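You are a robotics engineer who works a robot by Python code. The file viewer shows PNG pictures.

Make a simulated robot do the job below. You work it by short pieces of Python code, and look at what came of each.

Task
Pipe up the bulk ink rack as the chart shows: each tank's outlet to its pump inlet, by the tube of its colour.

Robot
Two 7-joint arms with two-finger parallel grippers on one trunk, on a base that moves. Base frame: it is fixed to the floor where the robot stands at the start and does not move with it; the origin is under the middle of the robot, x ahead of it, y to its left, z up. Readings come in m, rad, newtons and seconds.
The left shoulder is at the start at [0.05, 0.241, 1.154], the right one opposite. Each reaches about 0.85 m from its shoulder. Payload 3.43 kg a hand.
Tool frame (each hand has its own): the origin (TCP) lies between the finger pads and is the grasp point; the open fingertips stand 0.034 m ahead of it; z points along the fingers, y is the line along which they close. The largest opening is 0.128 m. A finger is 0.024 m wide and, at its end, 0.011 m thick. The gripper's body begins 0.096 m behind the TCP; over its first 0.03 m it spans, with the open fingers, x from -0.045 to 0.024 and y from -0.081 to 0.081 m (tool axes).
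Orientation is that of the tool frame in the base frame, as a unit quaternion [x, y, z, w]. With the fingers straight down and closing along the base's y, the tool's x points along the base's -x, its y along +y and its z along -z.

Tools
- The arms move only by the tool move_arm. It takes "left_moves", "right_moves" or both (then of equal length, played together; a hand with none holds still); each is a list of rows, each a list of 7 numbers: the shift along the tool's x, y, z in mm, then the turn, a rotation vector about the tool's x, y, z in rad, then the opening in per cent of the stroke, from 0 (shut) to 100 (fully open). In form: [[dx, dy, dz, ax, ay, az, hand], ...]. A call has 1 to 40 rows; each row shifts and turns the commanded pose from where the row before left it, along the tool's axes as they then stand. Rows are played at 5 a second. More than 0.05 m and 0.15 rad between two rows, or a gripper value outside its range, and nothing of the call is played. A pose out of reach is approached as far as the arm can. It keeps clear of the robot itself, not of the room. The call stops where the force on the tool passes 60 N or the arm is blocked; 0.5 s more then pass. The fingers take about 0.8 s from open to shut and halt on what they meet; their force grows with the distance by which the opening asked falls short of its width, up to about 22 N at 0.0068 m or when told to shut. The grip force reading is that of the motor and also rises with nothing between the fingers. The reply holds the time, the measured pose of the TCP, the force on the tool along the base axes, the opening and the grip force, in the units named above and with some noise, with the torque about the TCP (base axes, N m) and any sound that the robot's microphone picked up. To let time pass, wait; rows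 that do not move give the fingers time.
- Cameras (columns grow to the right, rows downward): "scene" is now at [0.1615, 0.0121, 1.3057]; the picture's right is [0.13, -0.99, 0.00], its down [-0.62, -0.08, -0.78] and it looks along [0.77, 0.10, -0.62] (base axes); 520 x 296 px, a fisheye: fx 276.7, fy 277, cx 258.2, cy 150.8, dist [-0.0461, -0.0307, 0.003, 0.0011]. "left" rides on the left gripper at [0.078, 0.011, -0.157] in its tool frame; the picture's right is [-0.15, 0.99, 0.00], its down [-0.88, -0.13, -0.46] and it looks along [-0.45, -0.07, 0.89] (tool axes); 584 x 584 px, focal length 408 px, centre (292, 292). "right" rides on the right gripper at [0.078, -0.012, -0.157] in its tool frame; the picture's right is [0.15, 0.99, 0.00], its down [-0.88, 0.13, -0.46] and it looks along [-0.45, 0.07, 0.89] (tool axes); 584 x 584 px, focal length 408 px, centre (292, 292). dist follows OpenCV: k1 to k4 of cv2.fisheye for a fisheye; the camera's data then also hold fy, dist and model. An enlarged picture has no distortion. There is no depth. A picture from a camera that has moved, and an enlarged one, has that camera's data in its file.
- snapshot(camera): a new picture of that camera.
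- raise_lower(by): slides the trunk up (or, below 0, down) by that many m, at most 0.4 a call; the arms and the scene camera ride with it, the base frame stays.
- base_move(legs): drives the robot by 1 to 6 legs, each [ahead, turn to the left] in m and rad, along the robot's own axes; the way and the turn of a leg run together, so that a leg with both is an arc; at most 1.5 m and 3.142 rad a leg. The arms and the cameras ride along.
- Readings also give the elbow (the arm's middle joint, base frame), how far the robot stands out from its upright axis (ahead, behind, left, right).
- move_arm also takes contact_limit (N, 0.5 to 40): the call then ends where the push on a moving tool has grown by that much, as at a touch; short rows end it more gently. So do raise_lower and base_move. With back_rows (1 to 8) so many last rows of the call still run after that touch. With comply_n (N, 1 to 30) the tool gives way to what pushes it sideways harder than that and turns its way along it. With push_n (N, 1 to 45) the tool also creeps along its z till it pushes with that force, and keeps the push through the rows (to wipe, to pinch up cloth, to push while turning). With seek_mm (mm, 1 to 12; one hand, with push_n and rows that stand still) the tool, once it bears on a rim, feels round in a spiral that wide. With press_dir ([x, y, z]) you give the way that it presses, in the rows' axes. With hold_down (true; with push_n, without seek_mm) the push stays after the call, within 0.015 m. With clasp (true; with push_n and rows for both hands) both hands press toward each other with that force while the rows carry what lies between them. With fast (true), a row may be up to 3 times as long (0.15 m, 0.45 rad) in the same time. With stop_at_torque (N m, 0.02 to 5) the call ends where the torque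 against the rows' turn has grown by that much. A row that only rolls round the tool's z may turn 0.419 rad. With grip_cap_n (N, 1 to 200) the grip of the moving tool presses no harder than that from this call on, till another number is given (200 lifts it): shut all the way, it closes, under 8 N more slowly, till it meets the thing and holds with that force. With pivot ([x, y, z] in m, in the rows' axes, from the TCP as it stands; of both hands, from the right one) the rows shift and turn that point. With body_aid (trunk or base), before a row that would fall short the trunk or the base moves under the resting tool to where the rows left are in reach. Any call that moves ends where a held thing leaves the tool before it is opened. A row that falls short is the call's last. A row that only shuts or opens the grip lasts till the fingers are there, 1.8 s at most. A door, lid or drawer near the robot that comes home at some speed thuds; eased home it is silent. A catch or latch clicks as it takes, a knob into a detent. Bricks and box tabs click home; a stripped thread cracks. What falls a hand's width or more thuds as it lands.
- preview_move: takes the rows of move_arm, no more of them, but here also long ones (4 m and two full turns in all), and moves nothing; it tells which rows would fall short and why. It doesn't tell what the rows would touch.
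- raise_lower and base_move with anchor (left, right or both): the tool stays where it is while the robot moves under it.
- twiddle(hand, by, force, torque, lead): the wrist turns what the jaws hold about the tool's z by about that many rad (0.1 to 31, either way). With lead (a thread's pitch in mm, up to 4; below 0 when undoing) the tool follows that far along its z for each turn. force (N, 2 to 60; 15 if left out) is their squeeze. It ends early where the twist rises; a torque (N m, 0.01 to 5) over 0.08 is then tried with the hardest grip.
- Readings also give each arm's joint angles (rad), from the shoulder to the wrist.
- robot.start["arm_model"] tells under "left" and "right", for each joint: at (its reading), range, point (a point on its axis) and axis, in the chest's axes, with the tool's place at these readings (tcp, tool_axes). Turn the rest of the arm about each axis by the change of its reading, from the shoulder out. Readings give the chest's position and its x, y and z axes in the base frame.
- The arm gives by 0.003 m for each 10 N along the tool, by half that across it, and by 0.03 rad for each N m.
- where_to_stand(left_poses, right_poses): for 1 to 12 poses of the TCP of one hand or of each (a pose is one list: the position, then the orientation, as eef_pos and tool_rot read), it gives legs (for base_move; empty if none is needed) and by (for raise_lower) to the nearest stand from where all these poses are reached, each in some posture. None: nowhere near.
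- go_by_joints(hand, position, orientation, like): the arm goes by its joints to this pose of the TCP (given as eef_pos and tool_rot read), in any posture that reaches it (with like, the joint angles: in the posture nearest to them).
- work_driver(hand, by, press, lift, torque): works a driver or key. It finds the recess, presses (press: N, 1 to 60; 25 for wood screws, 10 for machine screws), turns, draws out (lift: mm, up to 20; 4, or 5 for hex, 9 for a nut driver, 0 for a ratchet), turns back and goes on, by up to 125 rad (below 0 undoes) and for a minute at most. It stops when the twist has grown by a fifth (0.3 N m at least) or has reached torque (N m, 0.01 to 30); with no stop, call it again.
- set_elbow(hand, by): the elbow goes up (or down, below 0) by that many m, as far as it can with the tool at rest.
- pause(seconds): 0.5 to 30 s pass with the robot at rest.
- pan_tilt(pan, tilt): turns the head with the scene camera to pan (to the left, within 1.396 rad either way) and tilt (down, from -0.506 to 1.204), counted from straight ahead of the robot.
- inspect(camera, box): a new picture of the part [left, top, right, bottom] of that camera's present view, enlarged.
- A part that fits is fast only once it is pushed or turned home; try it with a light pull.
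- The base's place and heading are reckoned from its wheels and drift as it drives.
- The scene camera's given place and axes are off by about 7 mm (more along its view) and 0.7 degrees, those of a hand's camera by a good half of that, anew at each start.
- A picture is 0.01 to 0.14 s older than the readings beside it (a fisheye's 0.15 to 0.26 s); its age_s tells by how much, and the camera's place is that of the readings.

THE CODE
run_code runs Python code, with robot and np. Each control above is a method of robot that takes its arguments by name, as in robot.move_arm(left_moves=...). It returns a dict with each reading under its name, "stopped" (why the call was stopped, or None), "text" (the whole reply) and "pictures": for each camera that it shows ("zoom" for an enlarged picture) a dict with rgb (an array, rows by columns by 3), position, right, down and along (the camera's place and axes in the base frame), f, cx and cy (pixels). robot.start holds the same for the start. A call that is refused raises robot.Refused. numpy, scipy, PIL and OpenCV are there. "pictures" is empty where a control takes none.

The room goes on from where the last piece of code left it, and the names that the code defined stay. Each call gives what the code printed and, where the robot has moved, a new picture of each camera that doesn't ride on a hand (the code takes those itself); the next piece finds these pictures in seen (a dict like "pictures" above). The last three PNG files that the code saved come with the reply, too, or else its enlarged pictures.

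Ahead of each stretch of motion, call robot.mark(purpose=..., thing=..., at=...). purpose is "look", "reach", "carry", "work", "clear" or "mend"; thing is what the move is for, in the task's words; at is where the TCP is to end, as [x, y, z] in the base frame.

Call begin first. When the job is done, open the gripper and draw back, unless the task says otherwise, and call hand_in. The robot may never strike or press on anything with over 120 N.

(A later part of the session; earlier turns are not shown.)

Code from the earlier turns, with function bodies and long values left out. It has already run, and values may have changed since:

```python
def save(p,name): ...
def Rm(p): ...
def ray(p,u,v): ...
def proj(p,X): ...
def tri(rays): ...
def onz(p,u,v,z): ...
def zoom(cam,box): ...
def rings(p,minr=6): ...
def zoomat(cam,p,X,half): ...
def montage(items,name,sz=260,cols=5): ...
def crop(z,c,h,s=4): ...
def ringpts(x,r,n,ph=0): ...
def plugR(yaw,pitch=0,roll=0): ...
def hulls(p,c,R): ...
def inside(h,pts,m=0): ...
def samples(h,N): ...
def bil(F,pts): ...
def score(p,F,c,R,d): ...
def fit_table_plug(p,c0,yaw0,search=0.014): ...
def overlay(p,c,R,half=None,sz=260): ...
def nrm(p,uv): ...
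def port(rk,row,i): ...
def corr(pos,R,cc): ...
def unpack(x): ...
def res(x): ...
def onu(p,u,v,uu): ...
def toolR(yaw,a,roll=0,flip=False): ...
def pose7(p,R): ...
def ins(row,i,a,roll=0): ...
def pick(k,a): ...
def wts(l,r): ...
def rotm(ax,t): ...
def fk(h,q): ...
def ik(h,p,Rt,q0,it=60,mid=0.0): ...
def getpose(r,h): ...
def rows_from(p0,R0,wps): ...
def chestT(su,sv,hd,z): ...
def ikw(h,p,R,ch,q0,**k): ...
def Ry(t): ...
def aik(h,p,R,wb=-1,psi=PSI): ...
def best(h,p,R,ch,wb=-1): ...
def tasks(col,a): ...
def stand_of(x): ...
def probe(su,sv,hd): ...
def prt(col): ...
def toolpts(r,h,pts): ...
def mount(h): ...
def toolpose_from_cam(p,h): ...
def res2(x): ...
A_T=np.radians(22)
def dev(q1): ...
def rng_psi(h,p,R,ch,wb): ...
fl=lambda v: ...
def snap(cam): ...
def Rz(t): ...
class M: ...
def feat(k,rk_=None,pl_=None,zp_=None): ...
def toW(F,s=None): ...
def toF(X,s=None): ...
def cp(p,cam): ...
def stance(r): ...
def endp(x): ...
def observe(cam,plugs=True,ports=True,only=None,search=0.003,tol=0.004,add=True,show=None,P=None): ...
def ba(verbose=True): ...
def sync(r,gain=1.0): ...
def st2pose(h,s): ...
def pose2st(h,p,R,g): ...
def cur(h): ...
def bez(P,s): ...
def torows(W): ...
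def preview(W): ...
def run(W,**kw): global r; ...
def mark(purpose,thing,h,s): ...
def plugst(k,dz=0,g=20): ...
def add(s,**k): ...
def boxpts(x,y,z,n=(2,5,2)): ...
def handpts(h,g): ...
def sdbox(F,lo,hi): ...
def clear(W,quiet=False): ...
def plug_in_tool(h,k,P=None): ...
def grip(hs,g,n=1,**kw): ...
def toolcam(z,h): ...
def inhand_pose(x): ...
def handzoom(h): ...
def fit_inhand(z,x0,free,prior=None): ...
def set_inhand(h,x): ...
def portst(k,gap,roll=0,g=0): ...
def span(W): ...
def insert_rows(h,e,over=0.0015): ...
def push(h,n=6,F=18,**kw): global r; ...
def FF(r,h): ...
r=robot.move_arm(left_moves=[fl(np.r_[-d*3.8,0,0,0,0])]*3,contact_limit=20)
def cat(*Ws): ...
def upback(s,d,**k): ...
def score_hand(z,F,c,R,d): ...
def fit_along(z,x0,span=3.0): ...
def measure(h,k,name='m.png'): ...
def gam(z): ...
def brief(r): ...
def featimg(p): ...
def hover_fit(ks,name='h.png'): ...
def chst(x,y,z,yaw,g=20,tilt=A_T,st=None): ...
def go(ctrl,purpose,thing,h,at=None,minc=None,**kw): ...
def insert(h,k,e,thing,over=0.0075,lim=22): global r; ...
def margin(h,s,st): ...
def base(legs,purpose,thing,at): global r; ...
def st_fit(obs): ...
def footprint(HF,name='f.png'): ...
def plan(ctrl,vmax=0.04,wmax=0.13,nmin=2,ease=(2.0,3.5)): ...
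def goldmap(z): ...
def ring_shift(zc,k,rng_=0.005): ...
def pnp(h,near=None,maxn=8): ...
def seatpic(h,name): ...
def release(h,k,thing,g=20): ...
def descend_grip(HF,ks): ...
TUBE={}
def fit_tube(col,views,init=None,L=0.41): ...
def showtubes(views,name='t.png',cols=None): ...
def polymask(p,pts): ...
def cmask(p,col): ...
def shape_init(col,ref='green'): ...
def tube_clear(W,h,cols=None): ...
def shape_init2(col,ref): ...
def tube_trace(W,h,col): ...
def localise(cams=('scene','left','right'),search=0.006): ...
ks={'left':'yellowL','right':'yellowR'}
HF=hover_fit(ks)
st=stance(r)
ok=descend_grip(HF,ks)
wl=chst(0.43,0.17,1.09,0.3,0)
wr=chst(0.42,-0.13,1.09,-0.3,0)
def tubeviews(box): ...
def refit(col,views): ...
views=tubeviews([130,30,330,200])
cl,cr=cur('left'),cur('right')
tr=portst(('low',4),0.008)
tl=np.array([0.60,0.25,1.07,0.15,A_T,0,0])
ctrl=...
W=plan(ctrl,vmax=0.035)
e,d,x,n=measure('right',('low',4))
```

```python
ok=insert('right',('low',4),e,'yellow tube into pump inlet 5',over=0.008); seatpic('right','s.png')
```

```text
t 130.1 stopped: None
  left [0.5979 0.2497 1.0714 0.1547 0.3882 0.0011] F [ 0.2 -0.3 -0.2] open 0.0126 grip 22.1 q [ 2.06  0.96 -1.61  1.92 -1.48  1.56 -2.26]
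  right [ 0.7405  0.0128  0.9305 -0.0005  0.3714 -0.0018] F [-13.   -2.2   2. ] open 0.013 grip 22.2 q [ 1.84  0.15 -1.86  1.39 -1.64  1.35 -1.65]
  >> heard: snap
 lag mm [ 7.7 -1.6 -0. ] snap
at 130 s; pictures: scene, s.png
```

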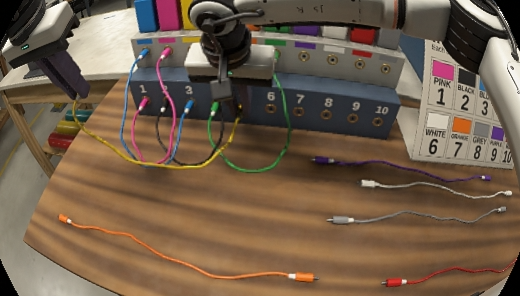

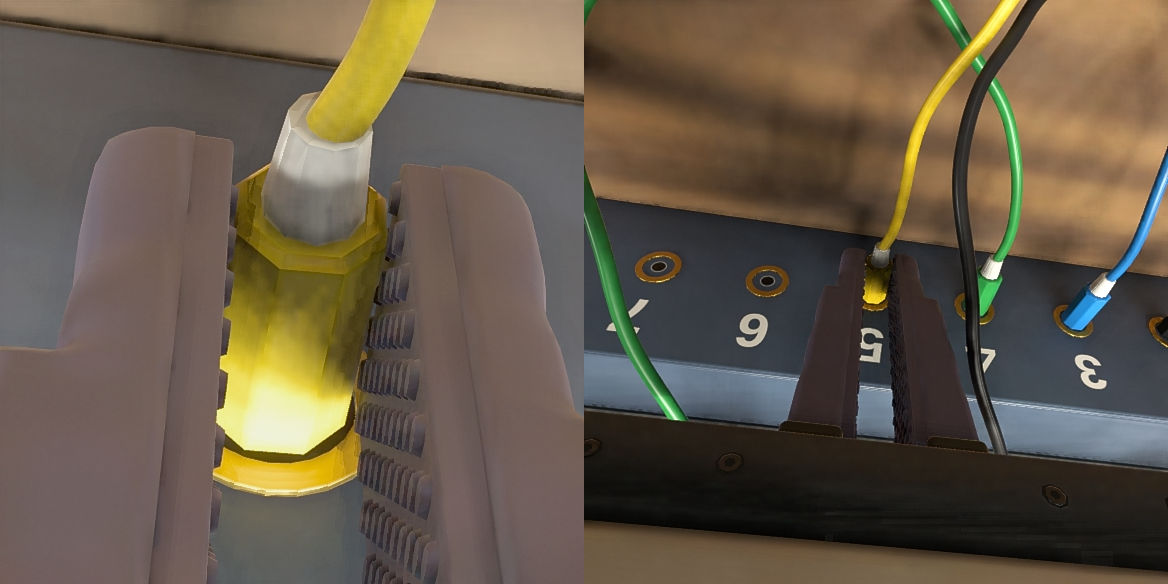

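```python
release('right',('low',4),'yellow tube')
cl,cr=cur('left'),cur('right'); tl=portst(('up',2),0.008); hr=plugst('orangeR',0.04,19)
ctrl={'right':[upback(cr,0.12),upback(cr,0.20),np.r_[0.54,-0.15,1.08,-0.9,A_T,0,20],add(hr,z=0.07),hr],'left':[cl,cl,add(cl,u=0.05,v=-0.07,z=0.01,yaw=-0.1),add(tl,u=-0.06,v=0.0,z=0.015),tl]}
W=plan(ctrl); tube_clear(W,'right',('black','green')); tube_clear(W,'left',('black','pink'))
go(ctrl,'carry','yellow tube','left',portst(('up',2),-0.009))
e,d,x,n=measure('left',('up',2))
```

```text
t 131.0 stopped: None
  left [0.5985 0.2495 1.0691 0.1547 0.3882 0.0011] F [-0.2  0.2 -0.5] open 0.0126 grip 21.9 q [ 2.06  0.96 -1.61  1.92 -1.48  1.56 -2.26]
  right [0.7406 0.0095 0.9315 0.0002 0.3819 0.0012] F [ 0.4 -0.9 -0.2] open 0.0258 grip 0.0 q [ 1.84  0.16 -1.86  1.41 -1.65  1.34 -1.63]
tubes right {'black': '-1 mm (row 1/18 at [0.701 0.042 0.991])', 'green': '29 mm (row 1/18 at [ 0.728 -0.053  1.023])'}
tubes left {}
preview: 18 rows; every row is in reach
clear mm {'left': {'table': 145, 'low': 41, 'up': 22, 'tank': 49, 'chart': 1000, 'plugs': 37}, 'right': {'table': 41, 'low': 8, 'up': 58, 'tank': 85, 'chart': 1000, 'plugs': 6}, 'hands': 53}
t 135.2 stopped: None
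  left [ 0.7726  0.1231  1.0299  0.0011  0.3876 -0.0056] F [0.5 0.1 0.6] open 0.0126 grip 22.0 q [ 1.87  0.33 -1.65  1.24 -1.54  1.38 -2.46]
  right [ 0.4422 -0.131   0.926  -1.5771  0.3813 -0.001 ] F [ 0.2 -1.   0.1] open 0.0239 grip 0.0 q [ 2.14  0.11 -1.94  2.1  -1.    1.41  0.4 ]
 pnp left ['u3~0.5 0.3', 'u2~0.6 0.5', 'u4~0.8 0.6', 'l3~0.5 0.9', 'u1~0.6 0.5', 'u5 0.2', 'l2~0.4 1.6', 'l4~0.7 0.7'] [ 0.5 -0.8 -0.5 -0.5  0.9 -1.7]
 in hand [ 1.3   0.2  -1.25  0.    0.  ] was [ 1.4   0.2  -1.25  0.    0.  ] 29
 tip - port (u,v,z) mm [-8.96 -0.88  0.27] axis [ 1.     -0.      0.0032]
at 135 s; pictures: scene, m.png
```

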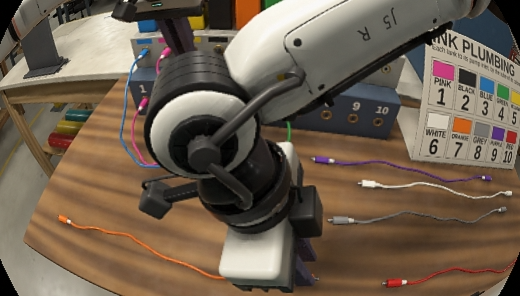

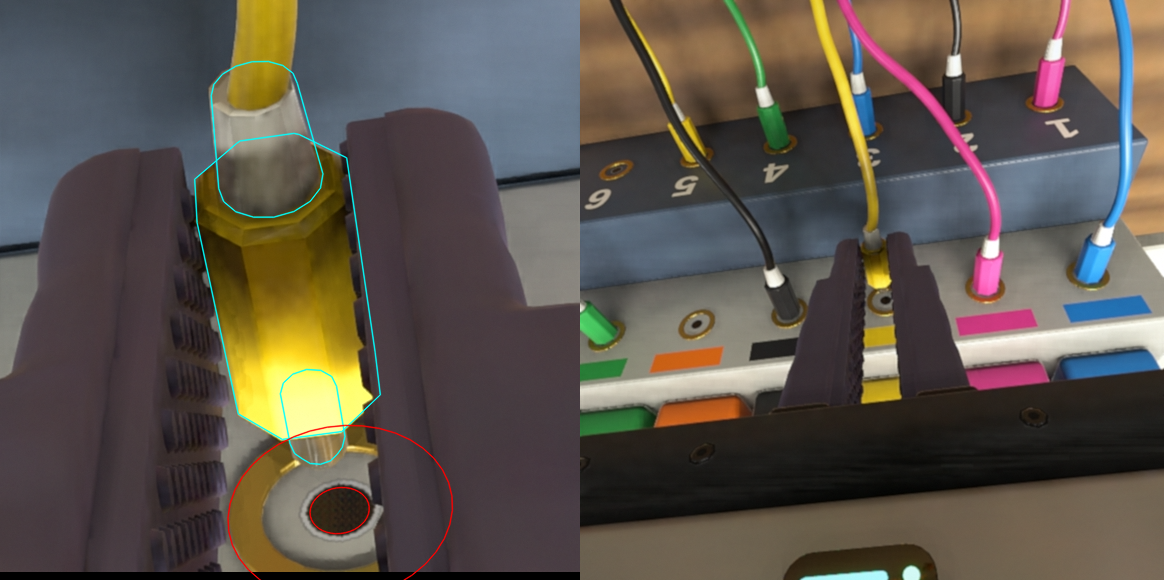

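```python
ok=insert('left',('up',2),e,'yellow tube into the yellow tank outlet',over=0.008); seatpic('left','s.png')
```

```text
t 136.8 stopped: None
  left [ 0.7903  0.1248  1.0297  0.0016  0.3616 -0.0013] F [-16.4   0.9   1.8] open 0.0126 grip 21.6 q [ 1.86  0.24 -1.64  1.06 -1.53  1.4  -2.56]
  right [ 0.4391 -0.1305  0.9273 -1.5768  0.3801  0.0005] F [-0.4 -0.3 -0.7] open 0.0239 grip 0.0 q [ 2.14  0.12 -1.94  2.1  -1.    1.41  0.4 ]
  >> heard: snap
 lag mm [ 8.1 -0.7 -0.1] snap
at 137 s; pictures: scene, s.png
```

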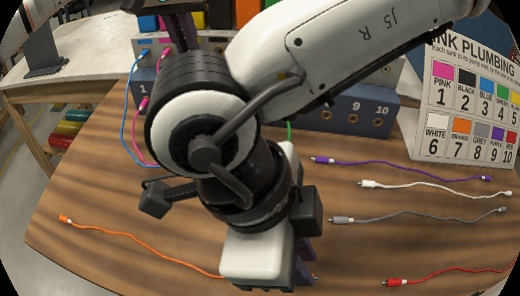

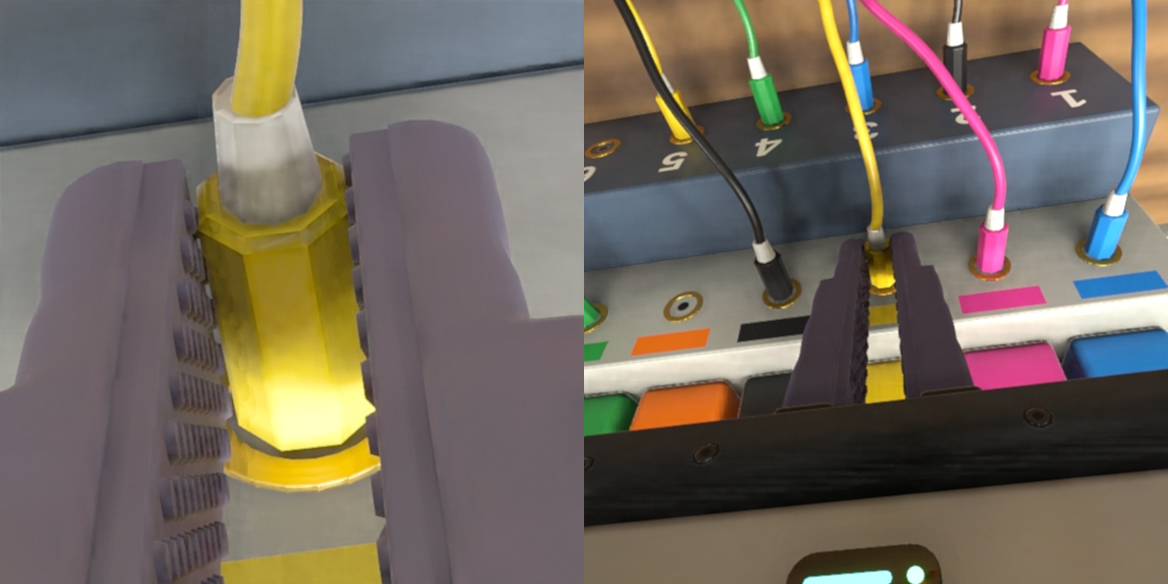

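```python
release('left',('up',2),'yellow tube')
M.yaw['orangeL']-=0.02
cl=cur('left'); hl=plugst('orangeL',0.04,19)
go({'left':[upback(cl,0.09),np.r_[0.58,0.27,1.12,0.7,A_T,0,20],add(hl,z=0.09),hl]},'reach','orange tube','left',plugst('orangeL'))
ks={'left':'orangeL','right':'orangeR'}; HF=hover_fit(ks); footprint(HF)
```

```text
t 137.7 stopped: None
  left [ 0.7889  0.1241  1.0292 -0.006   0.3779  0.0007] F [ 0.3 -0.1  0. ] open 0.0258 grip 0.1 q [ 1.86  0.27 -1.64  1.12 -1.54  1.39 -2.53]
  right [ 0.4412 -0.1303  0.9268 -1.5771  0.3813 -0.001 ] F [ 0.6 -0.6 -0.4] open 0.0239 grip 0.0 q [ 2.14  0.12 -1.94  2.1  -1.    1.41  0.4 ]
preview: 17 rows; every row is in reach
clear mm {'left': {'table': 41, 'low': 49, 'up': 10, 'tank': 37, 'chart': 1000, 'plugs': 5}, 'hands': 87}
t 141.7 stopped: None
  left [ 0.4469  0.3139  0.9272  1.5614  0.3826 -0.002 ] F [0.3 0.3 0.3] open 0.0244 grip 0.1 q [ 1.98  1.07 -1.95  2.28 -1.67  1.74 -0.66]
  right [ 0.4414 -0.1305  0.9267 -1.5771  0.3813 -0.001 ] F [-0.4 -0.6 -0.5] open 0.0239 grip 0.1 q [ 2.14  0.11 -1.95  2.1  -1.01  1.41  0.4 ]
left orangeL plug-model mm [ 0.4 -0.1  0. ] -0.002 score 58 cam-cmd [ 0.2 -0.9  1.1 -0.1 -1.2 -4. ]
right orangeR plug-model mm [-0.6 -0.4  0. ] 0.003 score 66 cam-cmd [-0.  -0.9  0.1  2.2 -1.2 -0.7]
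at 142 s; pictures: scene, h.png, f.png
```

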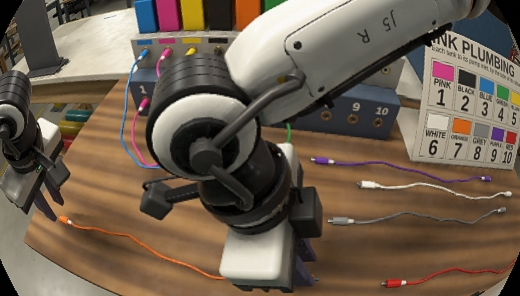

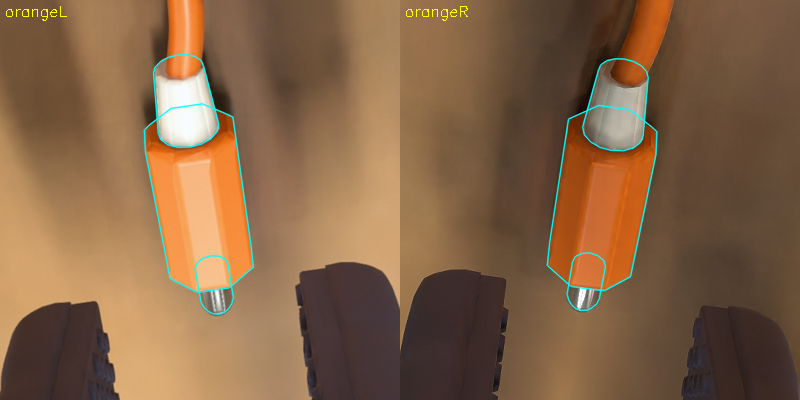

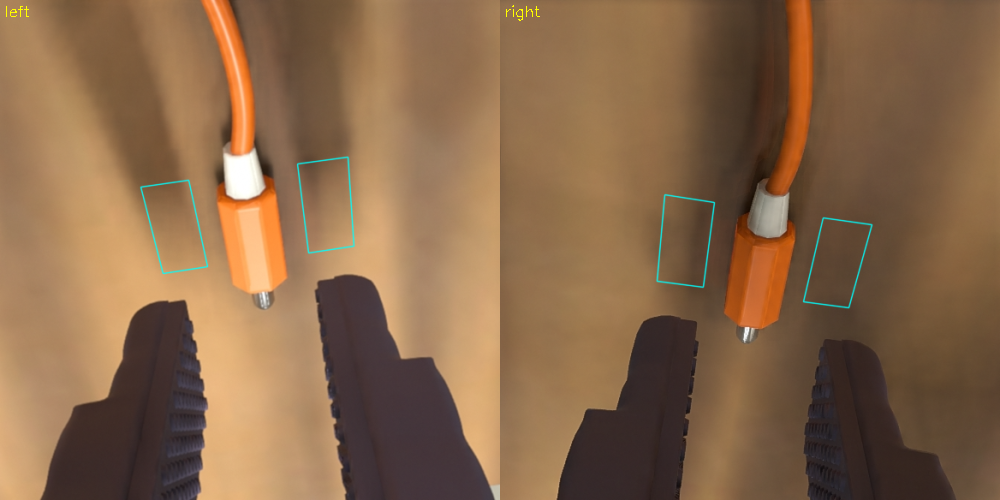

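```python
ok=descend_grip(HF,ks); assert ok
cl,cr=cur('left'),cur('right'); tr=portst(('low',6),0.008); tl=np.array([0.59,0.145,1.07,0.15,A_T,0,0])
ctrl={'left':[add(cl,z=0.13),np.r_[0.49,0.22,1.08,0.8,A_T,0,0],add(tl,v=0.01,u=-0.03,yaw=0.1),tl,tl,tl],'right':[add(cr,z=0.13),np.r_[0.52,-0.14,1.10,-0.5,A_T,0,0],np.r_[0.68,-0.135,1.06,0,A_T,0,0],np.r_[0.71,-0.13,0.98,0,A_T,0,0],add(tr,u=-0.005,v=-0.025,z=0.006),tr]}
W=plan(ctrl); span(W); tube_trace(W,'right','green')
go(ctrl,'carry','orange tube','right',portst(('low',6),-0.009))
e,d,x,n=measure('right',('low',6))
```

```text
t 143.0 stopped: None
  left [ 0.4468  0.3155  0.8858  1.5614  0.3826 -0.002 ] F [0.3 0.2 1.6] open 0.0244 grip 0.1 q [ 1.91  1.05 -2.03  2.28 -1.77  1.66 -0.62]
  right [ 0.442  -0.132   0.889  -1.5772  0.3841 -0.0013] F [ 0.3  1.1 -0.1] open 0.0239 grip 0.0 q [ 2.07  0.07 -2.02  2.1  -1.1   1.34  0.44]
t 143.7 stopped: None
  left [ 0.4468  0.3156  0.8858  1.5614  0.3826 -0.002 ] F [-0.1 -0.6  0.2] open 0.013 grip 21.5 q [ 1.91  1.06 -2.03  2.28 -1.77  1.66 -0.62]
  right [ 0.442  -0.132   0.8889 -1.5772  0.3841 -0.0013] F [ 0.1 -0.2  0.4] open 0.0126 grip 21.9 q [ 2.07  0.07 -2.02  2.1  -1.1   1.34  0.44]
left in hand [-1.1   0.2   1.22  0.    0.  ] 35 z 0.8872 0.8858 0.8858
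right in hand [-1.1  -0.3  -0.61  0.    0.  ] 37 z 0.8878 0.889 0.8889
tube span 0.398 0.398 0.31
   green row 17 plug at [ 0.722 -0.106  0.932] gap -1 tube in tool mm [ 11.  30. -39.]
   green row 18 plug at [ 0.724 -0.101  0.93 ] gap -4 tube in tool mm [ 11.  25. -42.]
preview: 18 rows; every row is in reach
clear mm {'left': {'table': 9, 'low': 175, 'up': 202, 'tank': 229, 'chart': 1000, 'plugs': 169}, 'right': {'table': 11, 'low': 20, 'up': 70, 'tank': 97, 'chart': 1000, 'plugs': 60}, 'hands': 67}
t 147.8 stopped: None
  left [0.5895 0.1438 1.0716 0.1503 0.3818 0.001 ] F [ 0.3 -0.5 -0.4] open 0.013 grip 22.4 q [ 2.09  0.71 -1.6   1.99 -1.44  1.55 -1.96]
  right [ 0.7253 -0.099   0.9302 -0.0025  0.3796 -0.0022] F [ 0.4 -0.1 -0.9] open 0.0126 grip 22.1 q [ 1.89  0.51 -1.87  1.79 -1.72  1.35 -1.6 ]
 pnp right ['l7~0.5 1.4', 'l6~0.7 0.8', 'l8 0.3', 'l5~0.8 0.4', 'l9 0.2', 'l4~0.7 0.7'] [-0.2 -0.   0.4  0.2 -0.4 -0.8]
 in hand [-1.2  -0.3  -0.61  0.    0.  ] was [-1.1  -0.3  -0.61  0.    0.  ] 30
 tip - port (u,v,z) mm [-6.67  0.99  0.09] axis [ 1.     -0.0027 -0.0035]
at 148 s; pictures: scene, g.png, m.png
```

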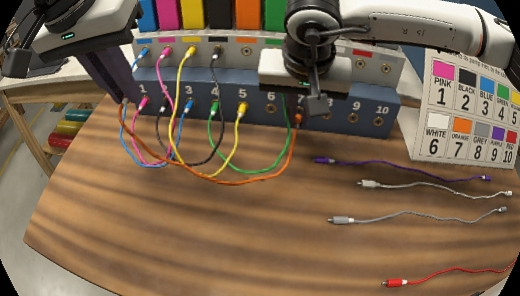

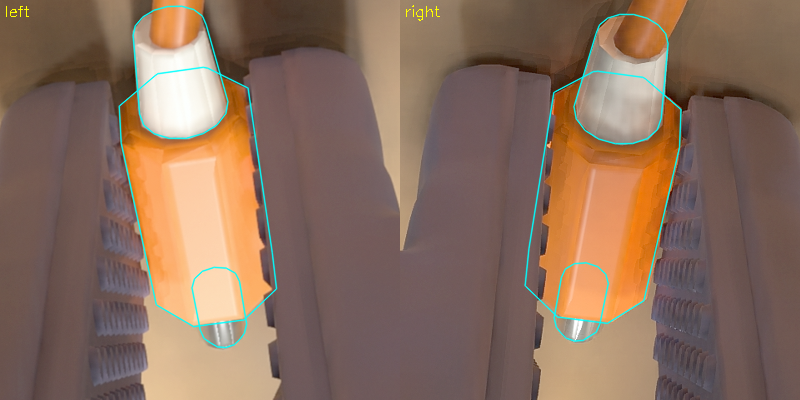

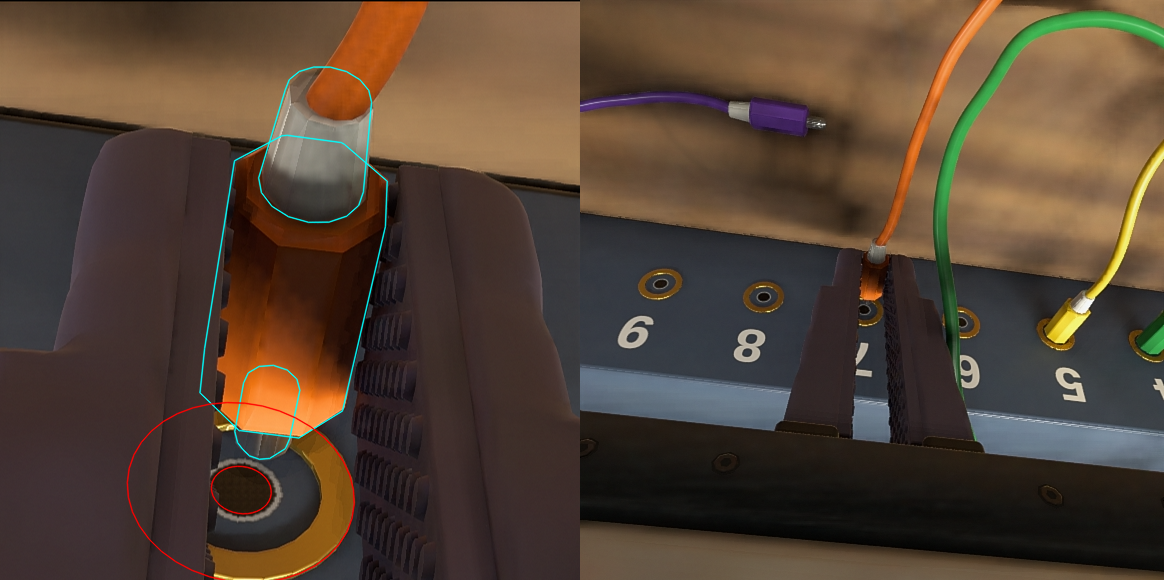

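```python
ok=insert('right',('low',6),e,'orange tube into pump inlet 7',over=0.0085); seatpic('right','s.png')
st=stance(r)
for hd in(-0.2,-0.28,-0.35,-0.42):
    s_=np.r_[st[:3],hd]; print(hd)
    for col in('purple','white','red','grey'):
        pL,pR_=prt(col); print('  ',col,margin('left',plugst(col+'L'),s_),'|',margin('right',plugst(col+'R'),s_),' ins ',margin('left',portst(pL,-0.017),s_),'|',margin('right',portst(pR_,-0.017),s_))
```

```text
t 149.6 stopped: None
  left [0.5875 0.1438 1.0711 0.1503 0.3818 0.001 ] F [ 0.5 -0.5  0.6] open 0.013 grip 21.6 q [ 2.09  0.71 -1.6   1.99 -1.44  1.55 -1.96]
  right [ 0.7406 -0.1002  0.9317  0.0071  0.3695 -0.0051] F [-14.3  -0.3   1.3] open 0.0126 grip 22.6 q [ 1.87  0.51 -1.87  1.72 -1.7   1.34 -1.67]
  >> heard: snap
 lag mm [ 7.2 -1.  -1.6] snap
-0.2
   purple D 0.553 m 0.30 psi 2.0 | D 0.519 m 0.51 psi 2.0  ins  D 0.499 m 0.64 psi 2.0 | D 0.493 m 0.61 psi 1.6
   white D 0.589 m 0.01 psi 1.5 | D 0.511 m 0.53 psi 1.8  ins  D 0.415 m 0.68 psi 1.8 | D 0.572 m 0.29 psi 1.7
   red D 0.531 m -0.08 psi 1.5 | D 0.377 m 0.42 psi 1.6  ins  D 0.559 m 0.42 psi 1.7 | D 0.481 m 0.74 psi 1.7
   grey D 0.500 m 0.27 psi 1.9 | D 0.435 m 0.50 psi 1.8  ins  D 0.472 m 0.67 psi 1.9 | D 0.545 m 0.56 psi 1.7
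-0.28
   purple D 0.535 m 0.39 psi 2.2 | D 0.538 m 0.55 psi 2.0  ins  D 0.480 m 0.63 psi 2.0 | D 0.512 m 0.49 psi 1.6
   white D 0.571 m 0.16 psi 1.7 | D 0.529 m 0.58 psi 1.9  ins  D 0.395 m 0.65 psi 1.8 | D 0.590 m 0.13 psi 1.7
   red D 0.517 m 0.02 psi 1.5 | D 0.392 m 0.47 psi 1.7  ins  D 0.540 m 0.54 psi 2.0 | D 0.500 m 0.63 psi 1.6
   grey D 0.483 m 0.35 psi 2.0 | D 0.454 m 0.51 psi 1.9  ins  D 0.452 m 0.66 psi 1.9 | D 0.563 m 0.44 psi 1.7
-0.35
   purple D 0.518 m 0.43 psi 2.2 | D 0.555 m 0.55 psi 2.0  ins  D 0.464 m 0.58 psi 1.9 | D 0.528 m 0.38 psi 1.6
   white D 0.556 m 0.26 psi 2.0 | D 0.545 m 0.58 psi 1.9  ins  D 0.378 m 0.57 psi 1.7 | D 0.605 m -0.05 psi 1.7
   red D 0.505 m 0.10 psi 1.6 | D 0.405 m 0.50 psi 1.7  ins  D 0.524 m 0.61 psi 2.0 | D 0.517 m 0.52 psi 1.6
   grey D 0.467 m 0.42 psi 2.1 | D 0.470 m 0.56 psi 1.9  ins  D 0.435 m 0.65 psi 1.9 | D 0.580 m 0.31 psi 1.7
-0.42
   purple D 0.501 m 0.42 psi 2.2 | D 0.573 m 0.55 psi 2.0  ins  D 0.447 m 0.58 psi 1.9 | D 0.544 m 0.27 psi 1.6
   white D 0.540 m 0.34 psi 2.1 | D 0.562 m 0.59 psi 1.9  ins  D 0.361 m 0.50 psi 1.7 | out
   red D 0.492 m 0.18 psi 1.7 | D 0.420 m 0.53 psi 1.7  ins  D 0.507 m 0.60 psi 2.0 | D 0.533 m 0.41 psi 1.6
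   grey D 0.452 m 0.48 psi 2.2 | D 0.487 m 0.56 psi 1.9  ins  D 0.418 m 0.64 psi 1.9 | D 0.596 m 0.16 psi 1.7
at 150 s; pictures: scene, s.png
```

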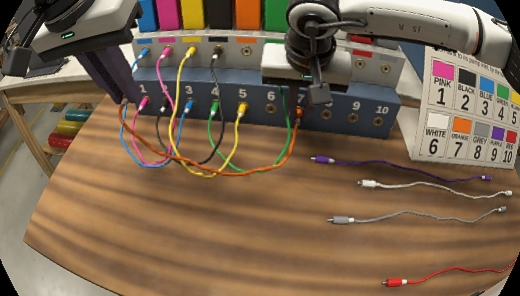

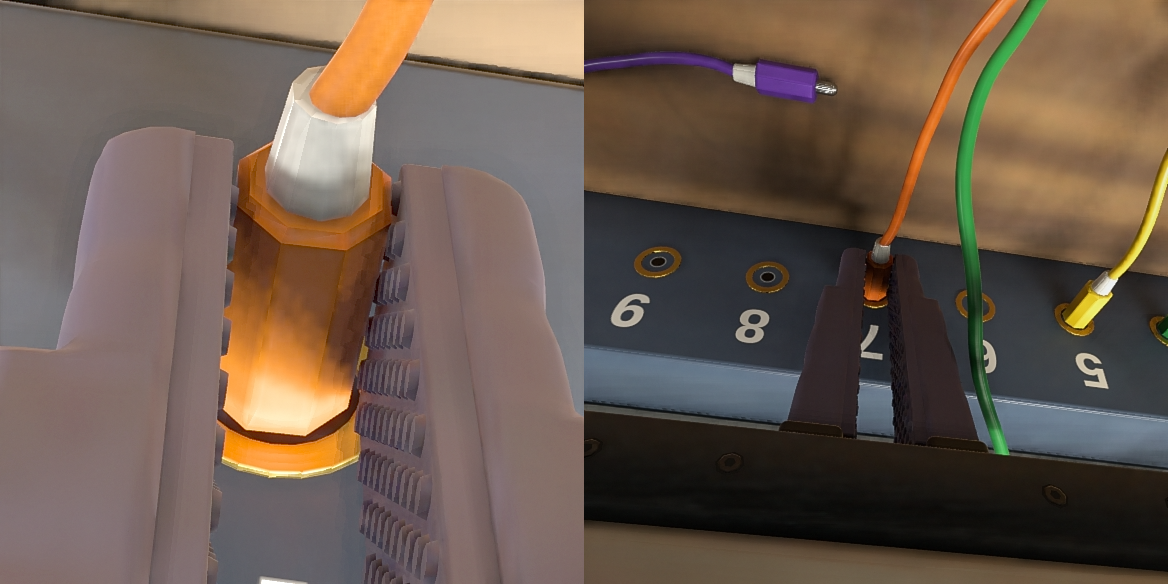

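```python
release('right',('low',6),'orange tube')
cl,cr=cur('left'),cur('right'); tl=portst(('up',4),0.008); wr=chst(0.48,-0.29,1.10,-0.8)
ctrl={'right':[upback(cr,0.12),upback(cr,0.19),add(wr,v=0.04,z=0.01,yaw=0.2),wr,wr],'left':[cl,cl,add(cl,u=0.05,v=-0.07,z=0.01,yaw=-0.1),add(tl,u=-0.06,v=0.0,z=0.015),tl]}
W=plan(ctrl); tube_clear(W,'right',('black','green')); tube_clear(W,'left',('black','green'))
go(ctrl,'carry','orange tube','left',portst(('up',4),-0.009))
e,d,x,n=measure('left',('up',4))
```

```text
t 150.5 stopped: None
  left [ 0.5908  0.1437  1.0712  0.15    0.3796 -0.0006] F [ 0.5 -0.1  0.5] open 0.013 grip 21.4 q [ 2.09  0.71 -1.6   1.99 -1.44  1.55 -1.96]
  right [ 0.7394 -0.1011  0.9298  0.0043  0.3842  0.0002] F [-0.  -0.6  0.6] open 0.0257 grip 0.1 q [ 1.88  0.52 -1.87  1.75 -1.72  1.34 -1.65]
tubes right {'green': '-4 mm (row 1/12 at [ 0.7   -0.067  1.007])'}
tubes left {'black': '29 mm (row 9/12 at [0.724 0.057 1.012])'}
preview: 12 rows; every row is in reach
clear mm {'left': {'table': 142, 'low': 38, 'up': 20, 'tank': 47, 'chart': 1000, 'plugs': 36}, 'right': {'table': 53, 'low': 7, 'up': 57, 'tank': 84, 'chart': 1000, 'plugs': 6}, 'hands': 84}
t 153.3 stopped: None
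  left [ 0.7738  0.0126  1.0297 -0.002   0.3861 -0.0008] F [-0.2  0.2 -1.6] open 0.013 grip 21.8 q [ 1.88  0.06 -1.66  1.11 -1.54  1.38 -2.33]
  right [ 0.7078 -0.2671  1.101  -0.5539  0.3844  0.0024] F [ 0.3 -0.5 -0.4] open 0.0257 grip 0.0 q [ 2.24  0.82 -1.78  1.81 -1.45  1.8  -1.43]
 pnp left ['u5~0.6 0.1', 'u6~0.6 0.6', 'u4~0.8 0.5', 'l5~0.5 0.9', 'u7 0.2', 'u3~0.8 0.3', 'l4~0.4 0.2', 'l6 0.2'] [-0.  -0.5 -0.2  0.3  1.  -0.2]
 in hand [-1.2   0.2   1.22  0.    0.  ] was [-1.1   0.2   1.22  0.    0.  ] 32
 tip - port (u,v,z) mm [-7.79 -0.29 -0.19] axis [ 1.     -0.0044 -0.0022]
at 153 s; pictures: scene, m.png
```

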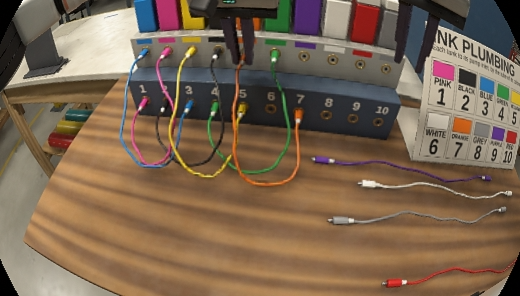

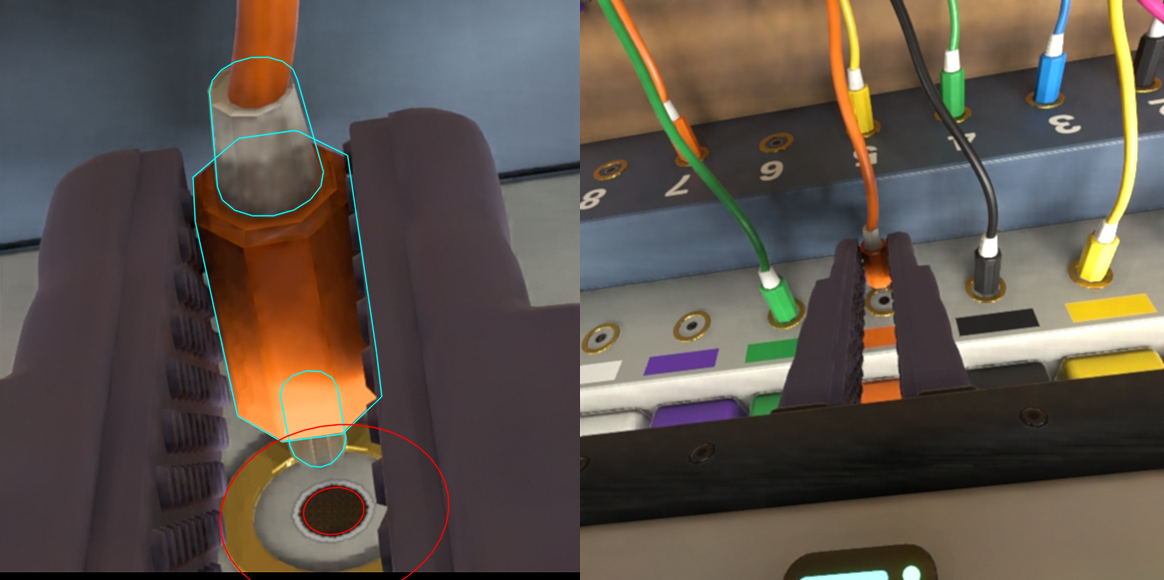

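```python
ok=insert('left',('up',4),e,'orange tube into the orange tank outlet',over=0.008); seatpic('left','s.png')
```

```text
t 154.8 stopped: None
  left [ 0.7904  0.0116  1.0309 -0.0045  0.3613 -0.0001] F [-16.3   1.8   0.5] open 0.013 grip 22.1 q [ 1.87 -0.02 -1.65  0.93 -1.52  1.41 -2.43]
  right [ 0.7069 -0.2675  1.101  -0.5538  0.3863  0.0028] F [ 0.2 -0.4  0.1] open 0.0257 grip 0.1 q [ 2.24  0.82 -1.78  1.81 -1.45  1.8  -1.43]
  >> heard: snap
 lag mm [ 7.4  0.3 -0.8] snap
at 155 s; pictures: scene, s.png
```

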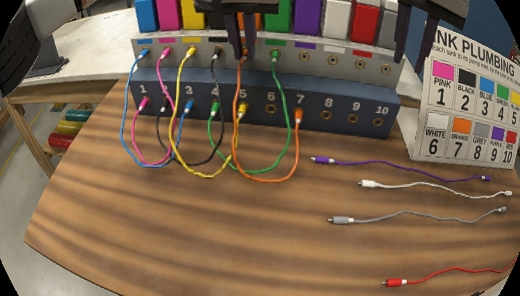

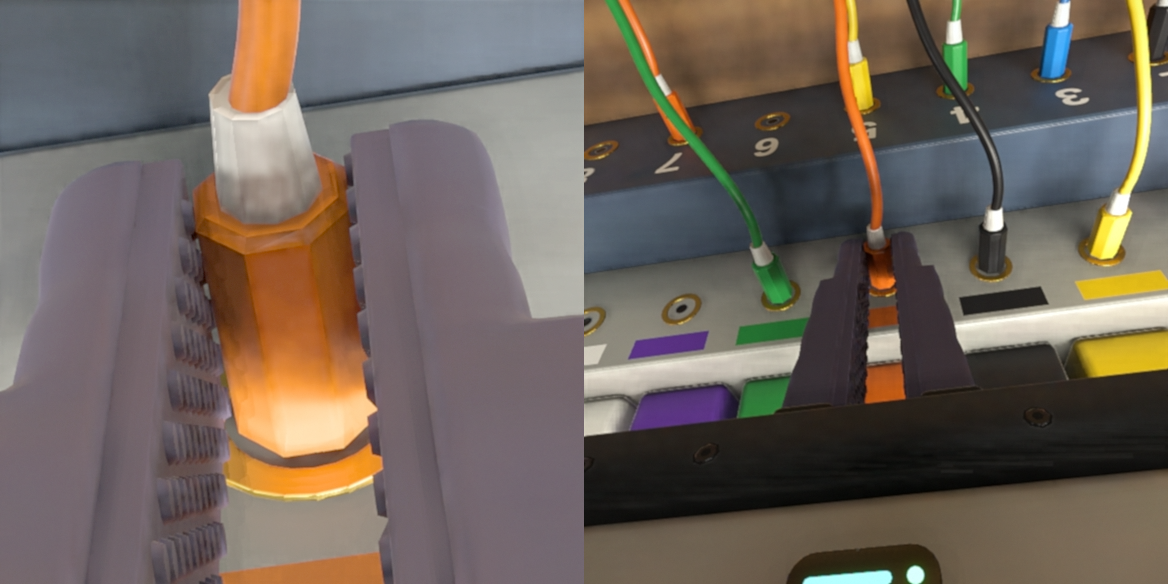

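```python
release('left',('up',4),'orange tube')
cl=cur('left'); wl=chst(0.46,0.16,1.10,1.1)
go({'left':[upback(cl,0.09),add(wl,u=0.06,v=-0.05,z=0.02,yaw=-0.6),wl]},'reach','purple tube','left')
base([[0,-0.38-stance(r)[3]]],'reach','purple tube',toW(feat('purpleR'))+[0,0,0.03])
M.st[M.s]=M.st[M.s]+[-0.002,-0.002,0.014]
localise()
views=tubeviews([0,30,220,230]); print(refit('green',views).round(3)); print(fit_tube('orange',views,shape_init('orange')).round(3)); showtubes(views,cols=('green','orange'))
```

```text
t 155.7 stopped: None
  left [ 0.7906  0.0114  1.0305 -0.0014  0.3821  0.0035] F [0.7 1.  0.1] open 0.026 grip 0.0 q [ 1.87  0.   -1.66  0.99 -1.54  1.39 -2.39]
  right [ 0.7094 -0.2685  1.1    -0.5539  0.3844  0.0024] F [-0.8  0.1  0.4] open 0.0257 grip 0.2 q [ 2.24  0.82 -1.78  1.81 -1.45  1.8  -1.43]
preview: 14 rows; every row is in reach
clear mm {'left': {'table': 151, 'low': 47, 'up': 7, 'tank': 34, 'chart': 1000, 'plugs': 5}, 'hands': 80}
t 158.8 stopped: None
  left [ 0.5802  0.1645  1.1004  1.3462  0.3843 -0.0035] F [-0.1 -0.1 -0.9] open 0.026 grip 0.1 q [ 2.3   0.37 -1.87  1.64 -1.2   1.78 -0.92]
  right [ 0.7095 -0.2684  1.1001 -0.5539  0.3844  0.0024] F [ 0.2  0.2 -0.2] open 0.0257 grip 0.0 q [ 2.24  0.82 -1.78  1.81 -1.45  1.8  -1.43]
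t 161.2 stopped: None
  left [ 0.6596 -0.1167  1.1004  0.7359  0.3824 -0.003 ] F [-0.3 -0.4 -0.3] open 0.026 grip 0.1 q [ 2.3   0.37 -1.87  1.63 -1.2   1.78 -0.92]
  right [ 0.5161 -0.5447  1.1009 -1.1649  0.3859  0.0033] F [ 0.9 -0.5 -0.2] open 0.0257 grip 0.1 q [ 2.24  0.82 -1.78  1.81 -1.45  1.8  -1.43]
stance [ 0.1732 -0.1012  1.1524 -0.3662]
{'left': 7, 'right': 4, 'scene': 14} st [ 0.004  -0.0005  0.1933] rms 0.21 [] stance [ 0.1737 -0.1008  1.1524 -0.3759]
[[ 0.768 -0.045  1.03 ]
 [ 0.73  -0.052  1.023]
 [ 0.702 -0.069  1.   ]
 [ 0.676 -0.076  0.971]
 [ 0.641 -0.085  0.954]
 [ 0.61  -0.068  0.934]
 [ 0.608 -0.027  0.925]
 [ 0.628  0.011  0.922]
 [ 0.651  0.044  0.909]
 [ 0.682  0.066  0.913]
 [ 0.718  0.067  0.93 ]]
[[ 0.768  0.011  1.03 ]
 [ 0.726  0.006  1.014]
 [ 0.687  0.006  0.994]
 [ 0.658  0.005  0.962]
 [ 0.63   0.006  0.932]
 [ 0.602 -0.016  0.911]
 [ 0.598 -0.055  0.914]
 [ 0.604 -0.095  0.924]
 [ 0.635 -0.115  0.937]
 [ 0.677 -0.107  0.941]
 [ 0.718 -0.101  0.93 ]]
at 161 s; pictures: scene, t.png
```

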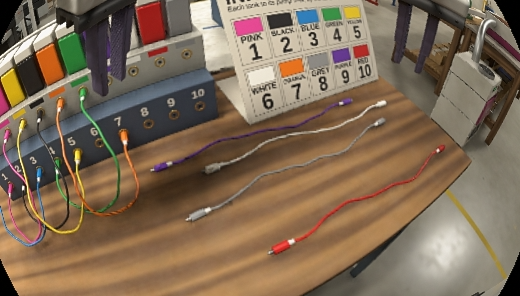

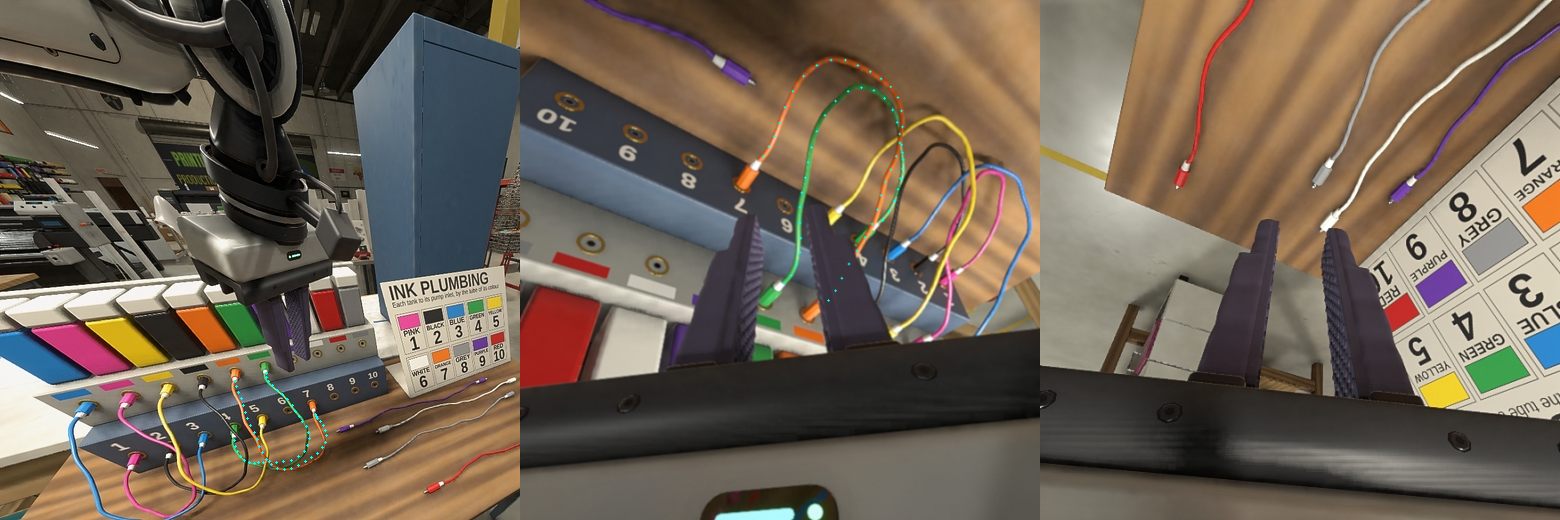

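```python
cl,cr=cur('left'),cur('right'); hl,hr=plugst('purpleL',0.04,19),plugst('purpleR',0.04,19)
ctrl={'left':[add(hl,z=0.17,v=-0.005,u=-0.01,yaw=-0.1),add(hl,z=0.06,v=-0.005),hl],'right':[add(hr,z=0.14,u=-0.04,yaw=0.05),add(hr,z=0.06,u=-0.005),hr]}
W=plan(ctrl); tube_clear(W,'left',('green','orange'))
G_={h:[(*st2pose(h,plugst(k,0,19)),19)] for h,k in(('left','purpleL'),('right','purpleR'))}; clear(G_); tube_clear(G_,'left',('green','orange'))
go(ctrl,'reach','purple tube','right',plugst('purpleR'))
ks={'left':'purpleL','right':'purpleR'}; HF=hover_fit(ks); footprint(HF)
```

```text
tubes left {'orange': '27 mm (row 10/11 at [ 0.647 -0.115  0.94 ])'}
clear mm {'left': {'table': 1, 'low': 13, 'up': 52, 'tank': 79, 'chart': 106, 'plugs': 52}, 'right': {'table': 1, 'low': 152, 'up': 166, 'tank': 180, 'chart': 11, 'plugs': 336}, 'hands': 88}
tubes left {}
preview: 11 rows; every row is in reach
clear mm {'left': {'table': 41, 'low': 50, 'up': 52, 'tank': 79, 'chart': 126, 'plugs': 43}, 'right': {'table': 41, 'low': 165, 'up': 169, 'tank': 180, 'chart': 31, 'plugs': 352}, 'hands': 84}
t 164.0 stopped: None
  left [ 0.6703 -0.1547  0.9277  1.568   0.3831  0.0006] F [-1.3  0.1  0. ] open 0.0239 grip 0.0 q [ 1.99  0.11 -2.16  1.29 -1.08  1.59 -0.24]
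  right [ 0.6697 -0.6     0.9268 -1.5741  0.3829 -0.0022] F [ 0.7  0.1 -0.3] open 0.0239 grip 0.0 q [ 1.77  0.34 -1.92  0.96 -1.64  1.54 -1.36]
left purpleL plug-model mm [-0.7  0.3  0. ] 0.001 score 66 cam-cmd [-2.4 -0.7 -0.1 -1.3 -0.6  0.2]
right purpleR plug-model mm [-0.4 -0.5  0. ] 0.005 score 65 cam-cmd [-1.7 -1.7 -0.3  3.6  0.3 -3.3]
at 164 s; pictures: scene, h.png, f.png
```

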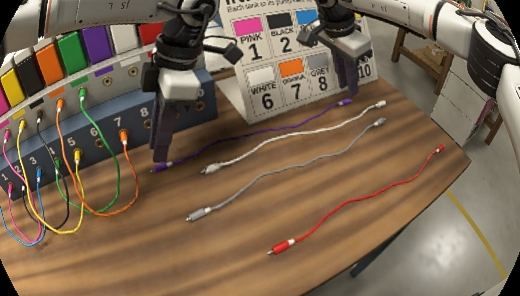

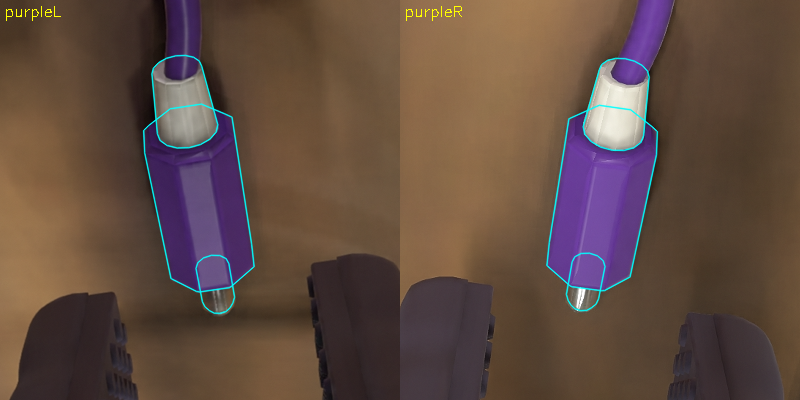

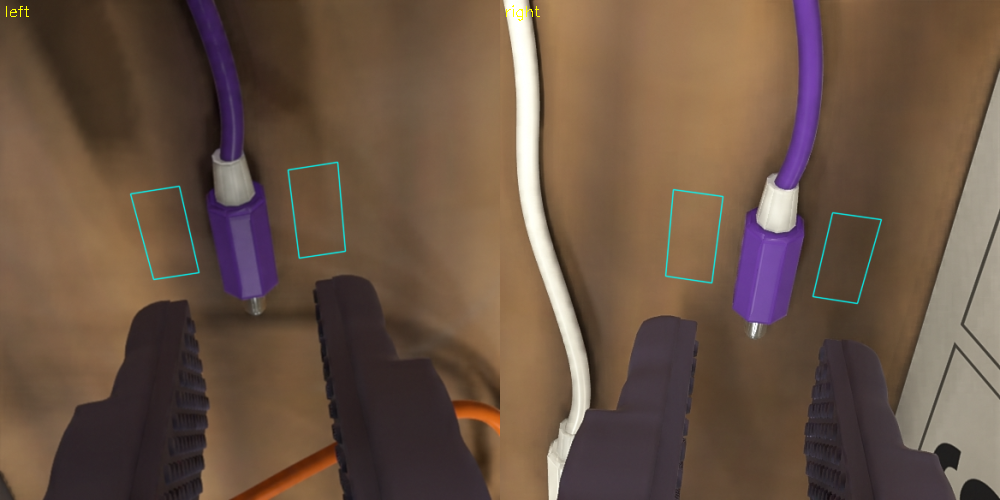

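```python
ok=descend_grip(HF,ks); assert ok
cl,cr=cur('left'),cur('right'); tr=portst(('low',8),0.008); tl=np.array([0.61,0.035,1.08,0.15,A_T,0,0])
ctrl={'left':[add(cl,z=0.15,u=-0.01,v=-0.005),np.r_[0.63,-0.10,1.10,0.9,A_T,0,0],add(tl,v=-0.01,yaw=0.1),tl,tl],'right':[add(cr,z=0.15,u=-0.02,v=0.01),np.r_[0.63,-0.47,1.09,-0.8,A_T,0,0],np.r_[0.64,-0.24,1.02,-0.1,A_T,0,0],add(tr,u=-0.04,v=-0.003,z=0.008),tr]}
W=plan(ctrl); span(W); tube_clear(W,'right',('green','orange')); tube_clear(W,'left',('green','orange'))
go(ctrl,'carry','purple tube','right',portst(('low',8),-0.009))
e,d,x,n=measure('right',('low',8))
```

```text
t 165.3 stopped: None
  left [ 0.6717 -0.1533  0.8873  1.568   0.3859  0.0003] F [ 0.9  1.1 -0.1] open 0.0239 grip 0.1 q [ 1.93  0.1  -2.21  1.29 -1.1   1.52 -0.23]
  right [ 0.6716 -0.6     0.8866 -1.5744  0.3841 -0.0037] F [ 0.4  0.3 -0.2] open 0.0239 grip 0.0 q [ 1.7   0.33 -1.93  0.94 -1.66  1.48 -1.33]
t 166.0 stopped: None
  left [ 0.6718 -0.1533  0.8872  1.5678  0.3816 -0.0007] F [-0.3  0.2  0.9] open 0.013 grip 21.7 q [ 1.93  0.1  -2.21  1.29 -1.1   1.52 -0.23]
  right [ 0.6716 -0.6     0.8867 -1.5744  0.3841 -0.0037] F [-0.6  0.1 -0.5] open 0.0129 grip 21.5 q [ 1.7   0.33 -1.93  0.94 -1.66  1.48 -1.33]
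left in hand [-0.6   0.2   0.68  0.    0.  ] 33 z 0.8864 0.8873 0.8872
right in hand [-1.1  -0.3   0.86  0.    0.  ] 34 z 0.8867 0.8866 0.8867
tube span 0.397 0.397 0.308
tubes right {}
tubes left {'orange': '29 mm (row 2/18 at [ 0.647 -0.115  0.94 ])'}
preview: 18 rows; every row is in reach
clear mm {'left': {'table': 10, 'low': 22, 'up': 51, 'tank': 78, 'chart': 111, 'plugs': 52}, 'right': {'table': 10, 'low': 20, 'up': 70, 'tank': 97, 'chart': 23, 'plugs': 92}, 'hands': 55}
t 170.2 stopped: None
  left [0.61   0.0353 1.0791 0.1472 0.3885 0.0027] F [-0.6  0.   0.4] open 0.013 grip 22.2 q [ 2.53  1.09 -1.88  2.33 -1.27  1.74 -1.46]
  right [ 0.7232 -0.2114  0.9297 -0.0052  0.3863  0.002 ] F [-0.3  0.2  1. ] open 0.0128 grip 22.3 q [ 1.77 -0.01 -1.75  1.31 -1.65  1.22 -2.15]
 pnp right ['l9~0.5 1.4', 'l8 0.3', 'l10 0.3', 'l7~0.8 0.3', 'l6 0.2'] [ 0.   0.6  0.3 -1.6 -0.3  1.4]
 in hand [-1.1  -0.3   0.86  0.    0.  ] was [-1.1  -0.3   0.86  0.    0.  ] 30
 tip - port (u,v,z) mm [-7.57  0.59 -0.96] axis [ 1.     -0.0052  0.0006]
at 170 s; pictures: scene, g.png, m.png
```

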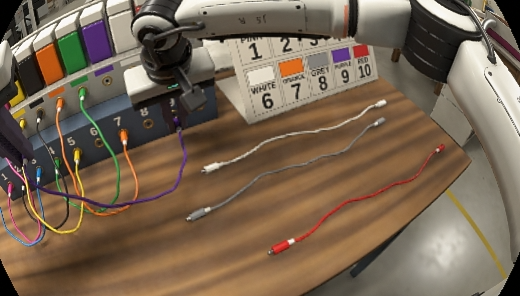

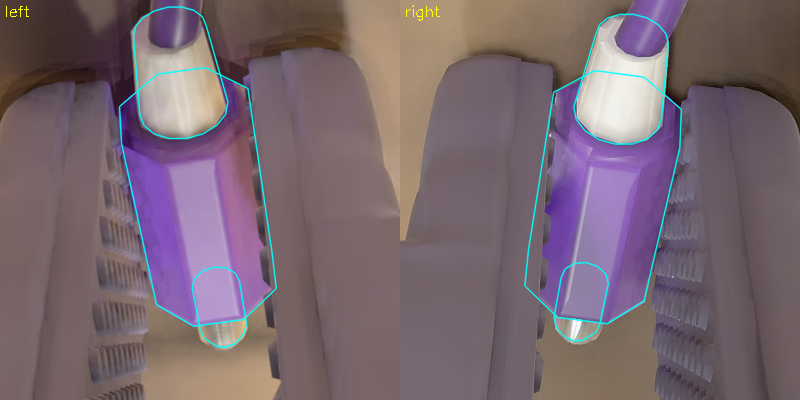

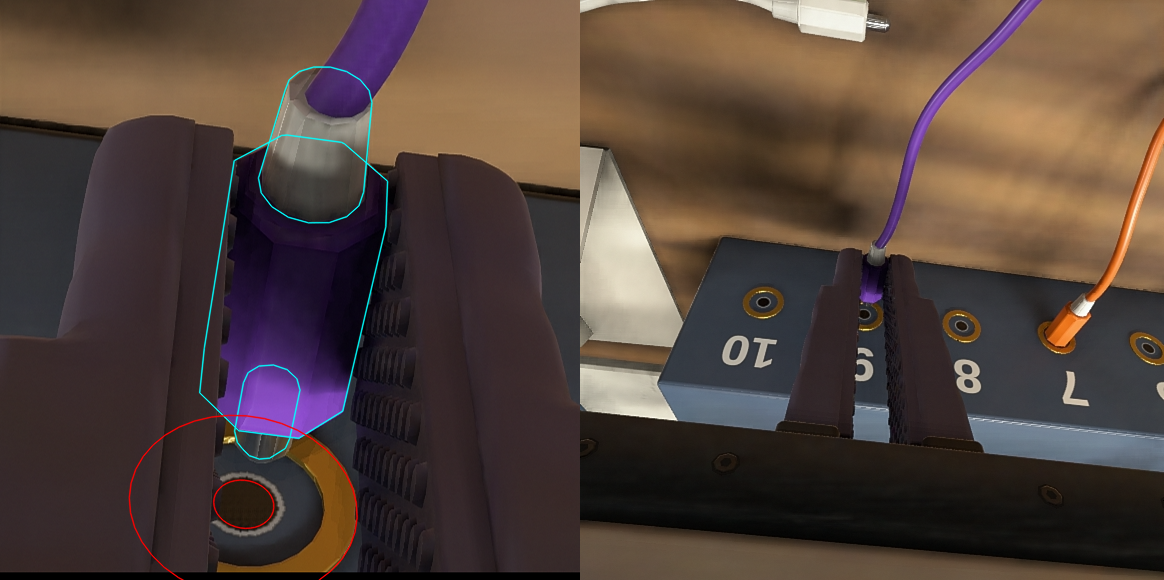

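```python
ok=insert('right',('low',8),e,'purple tube into pump inlet 9',over=0.008); seatpic('right','s.png')
```

```text
t 171.7 stopped: None
  left [0.6062 0.0328 1.0804 0.1468 0.3901 0.0004] F [ 0.4 -0.7 -0.8] open 0.013 grip 21.7 q [ 2.53  1.09 -1.87  2.33 -1.27  1.74 -1.46]
  right [ 0.742  -0.2113  0.9312 -0.0008  0.3671 -0.0052] F [-14.2  -2.    1.9] open 0.0128 grip 21.8 q [ 1.75 -0.06 -1.74  1.17 -1.62  1.24 -2.25]
  >> heard: snap
 lag mm [ 5.6 -1.7 -0.3] snap
at 172 s; pictures: scene, s.png
```

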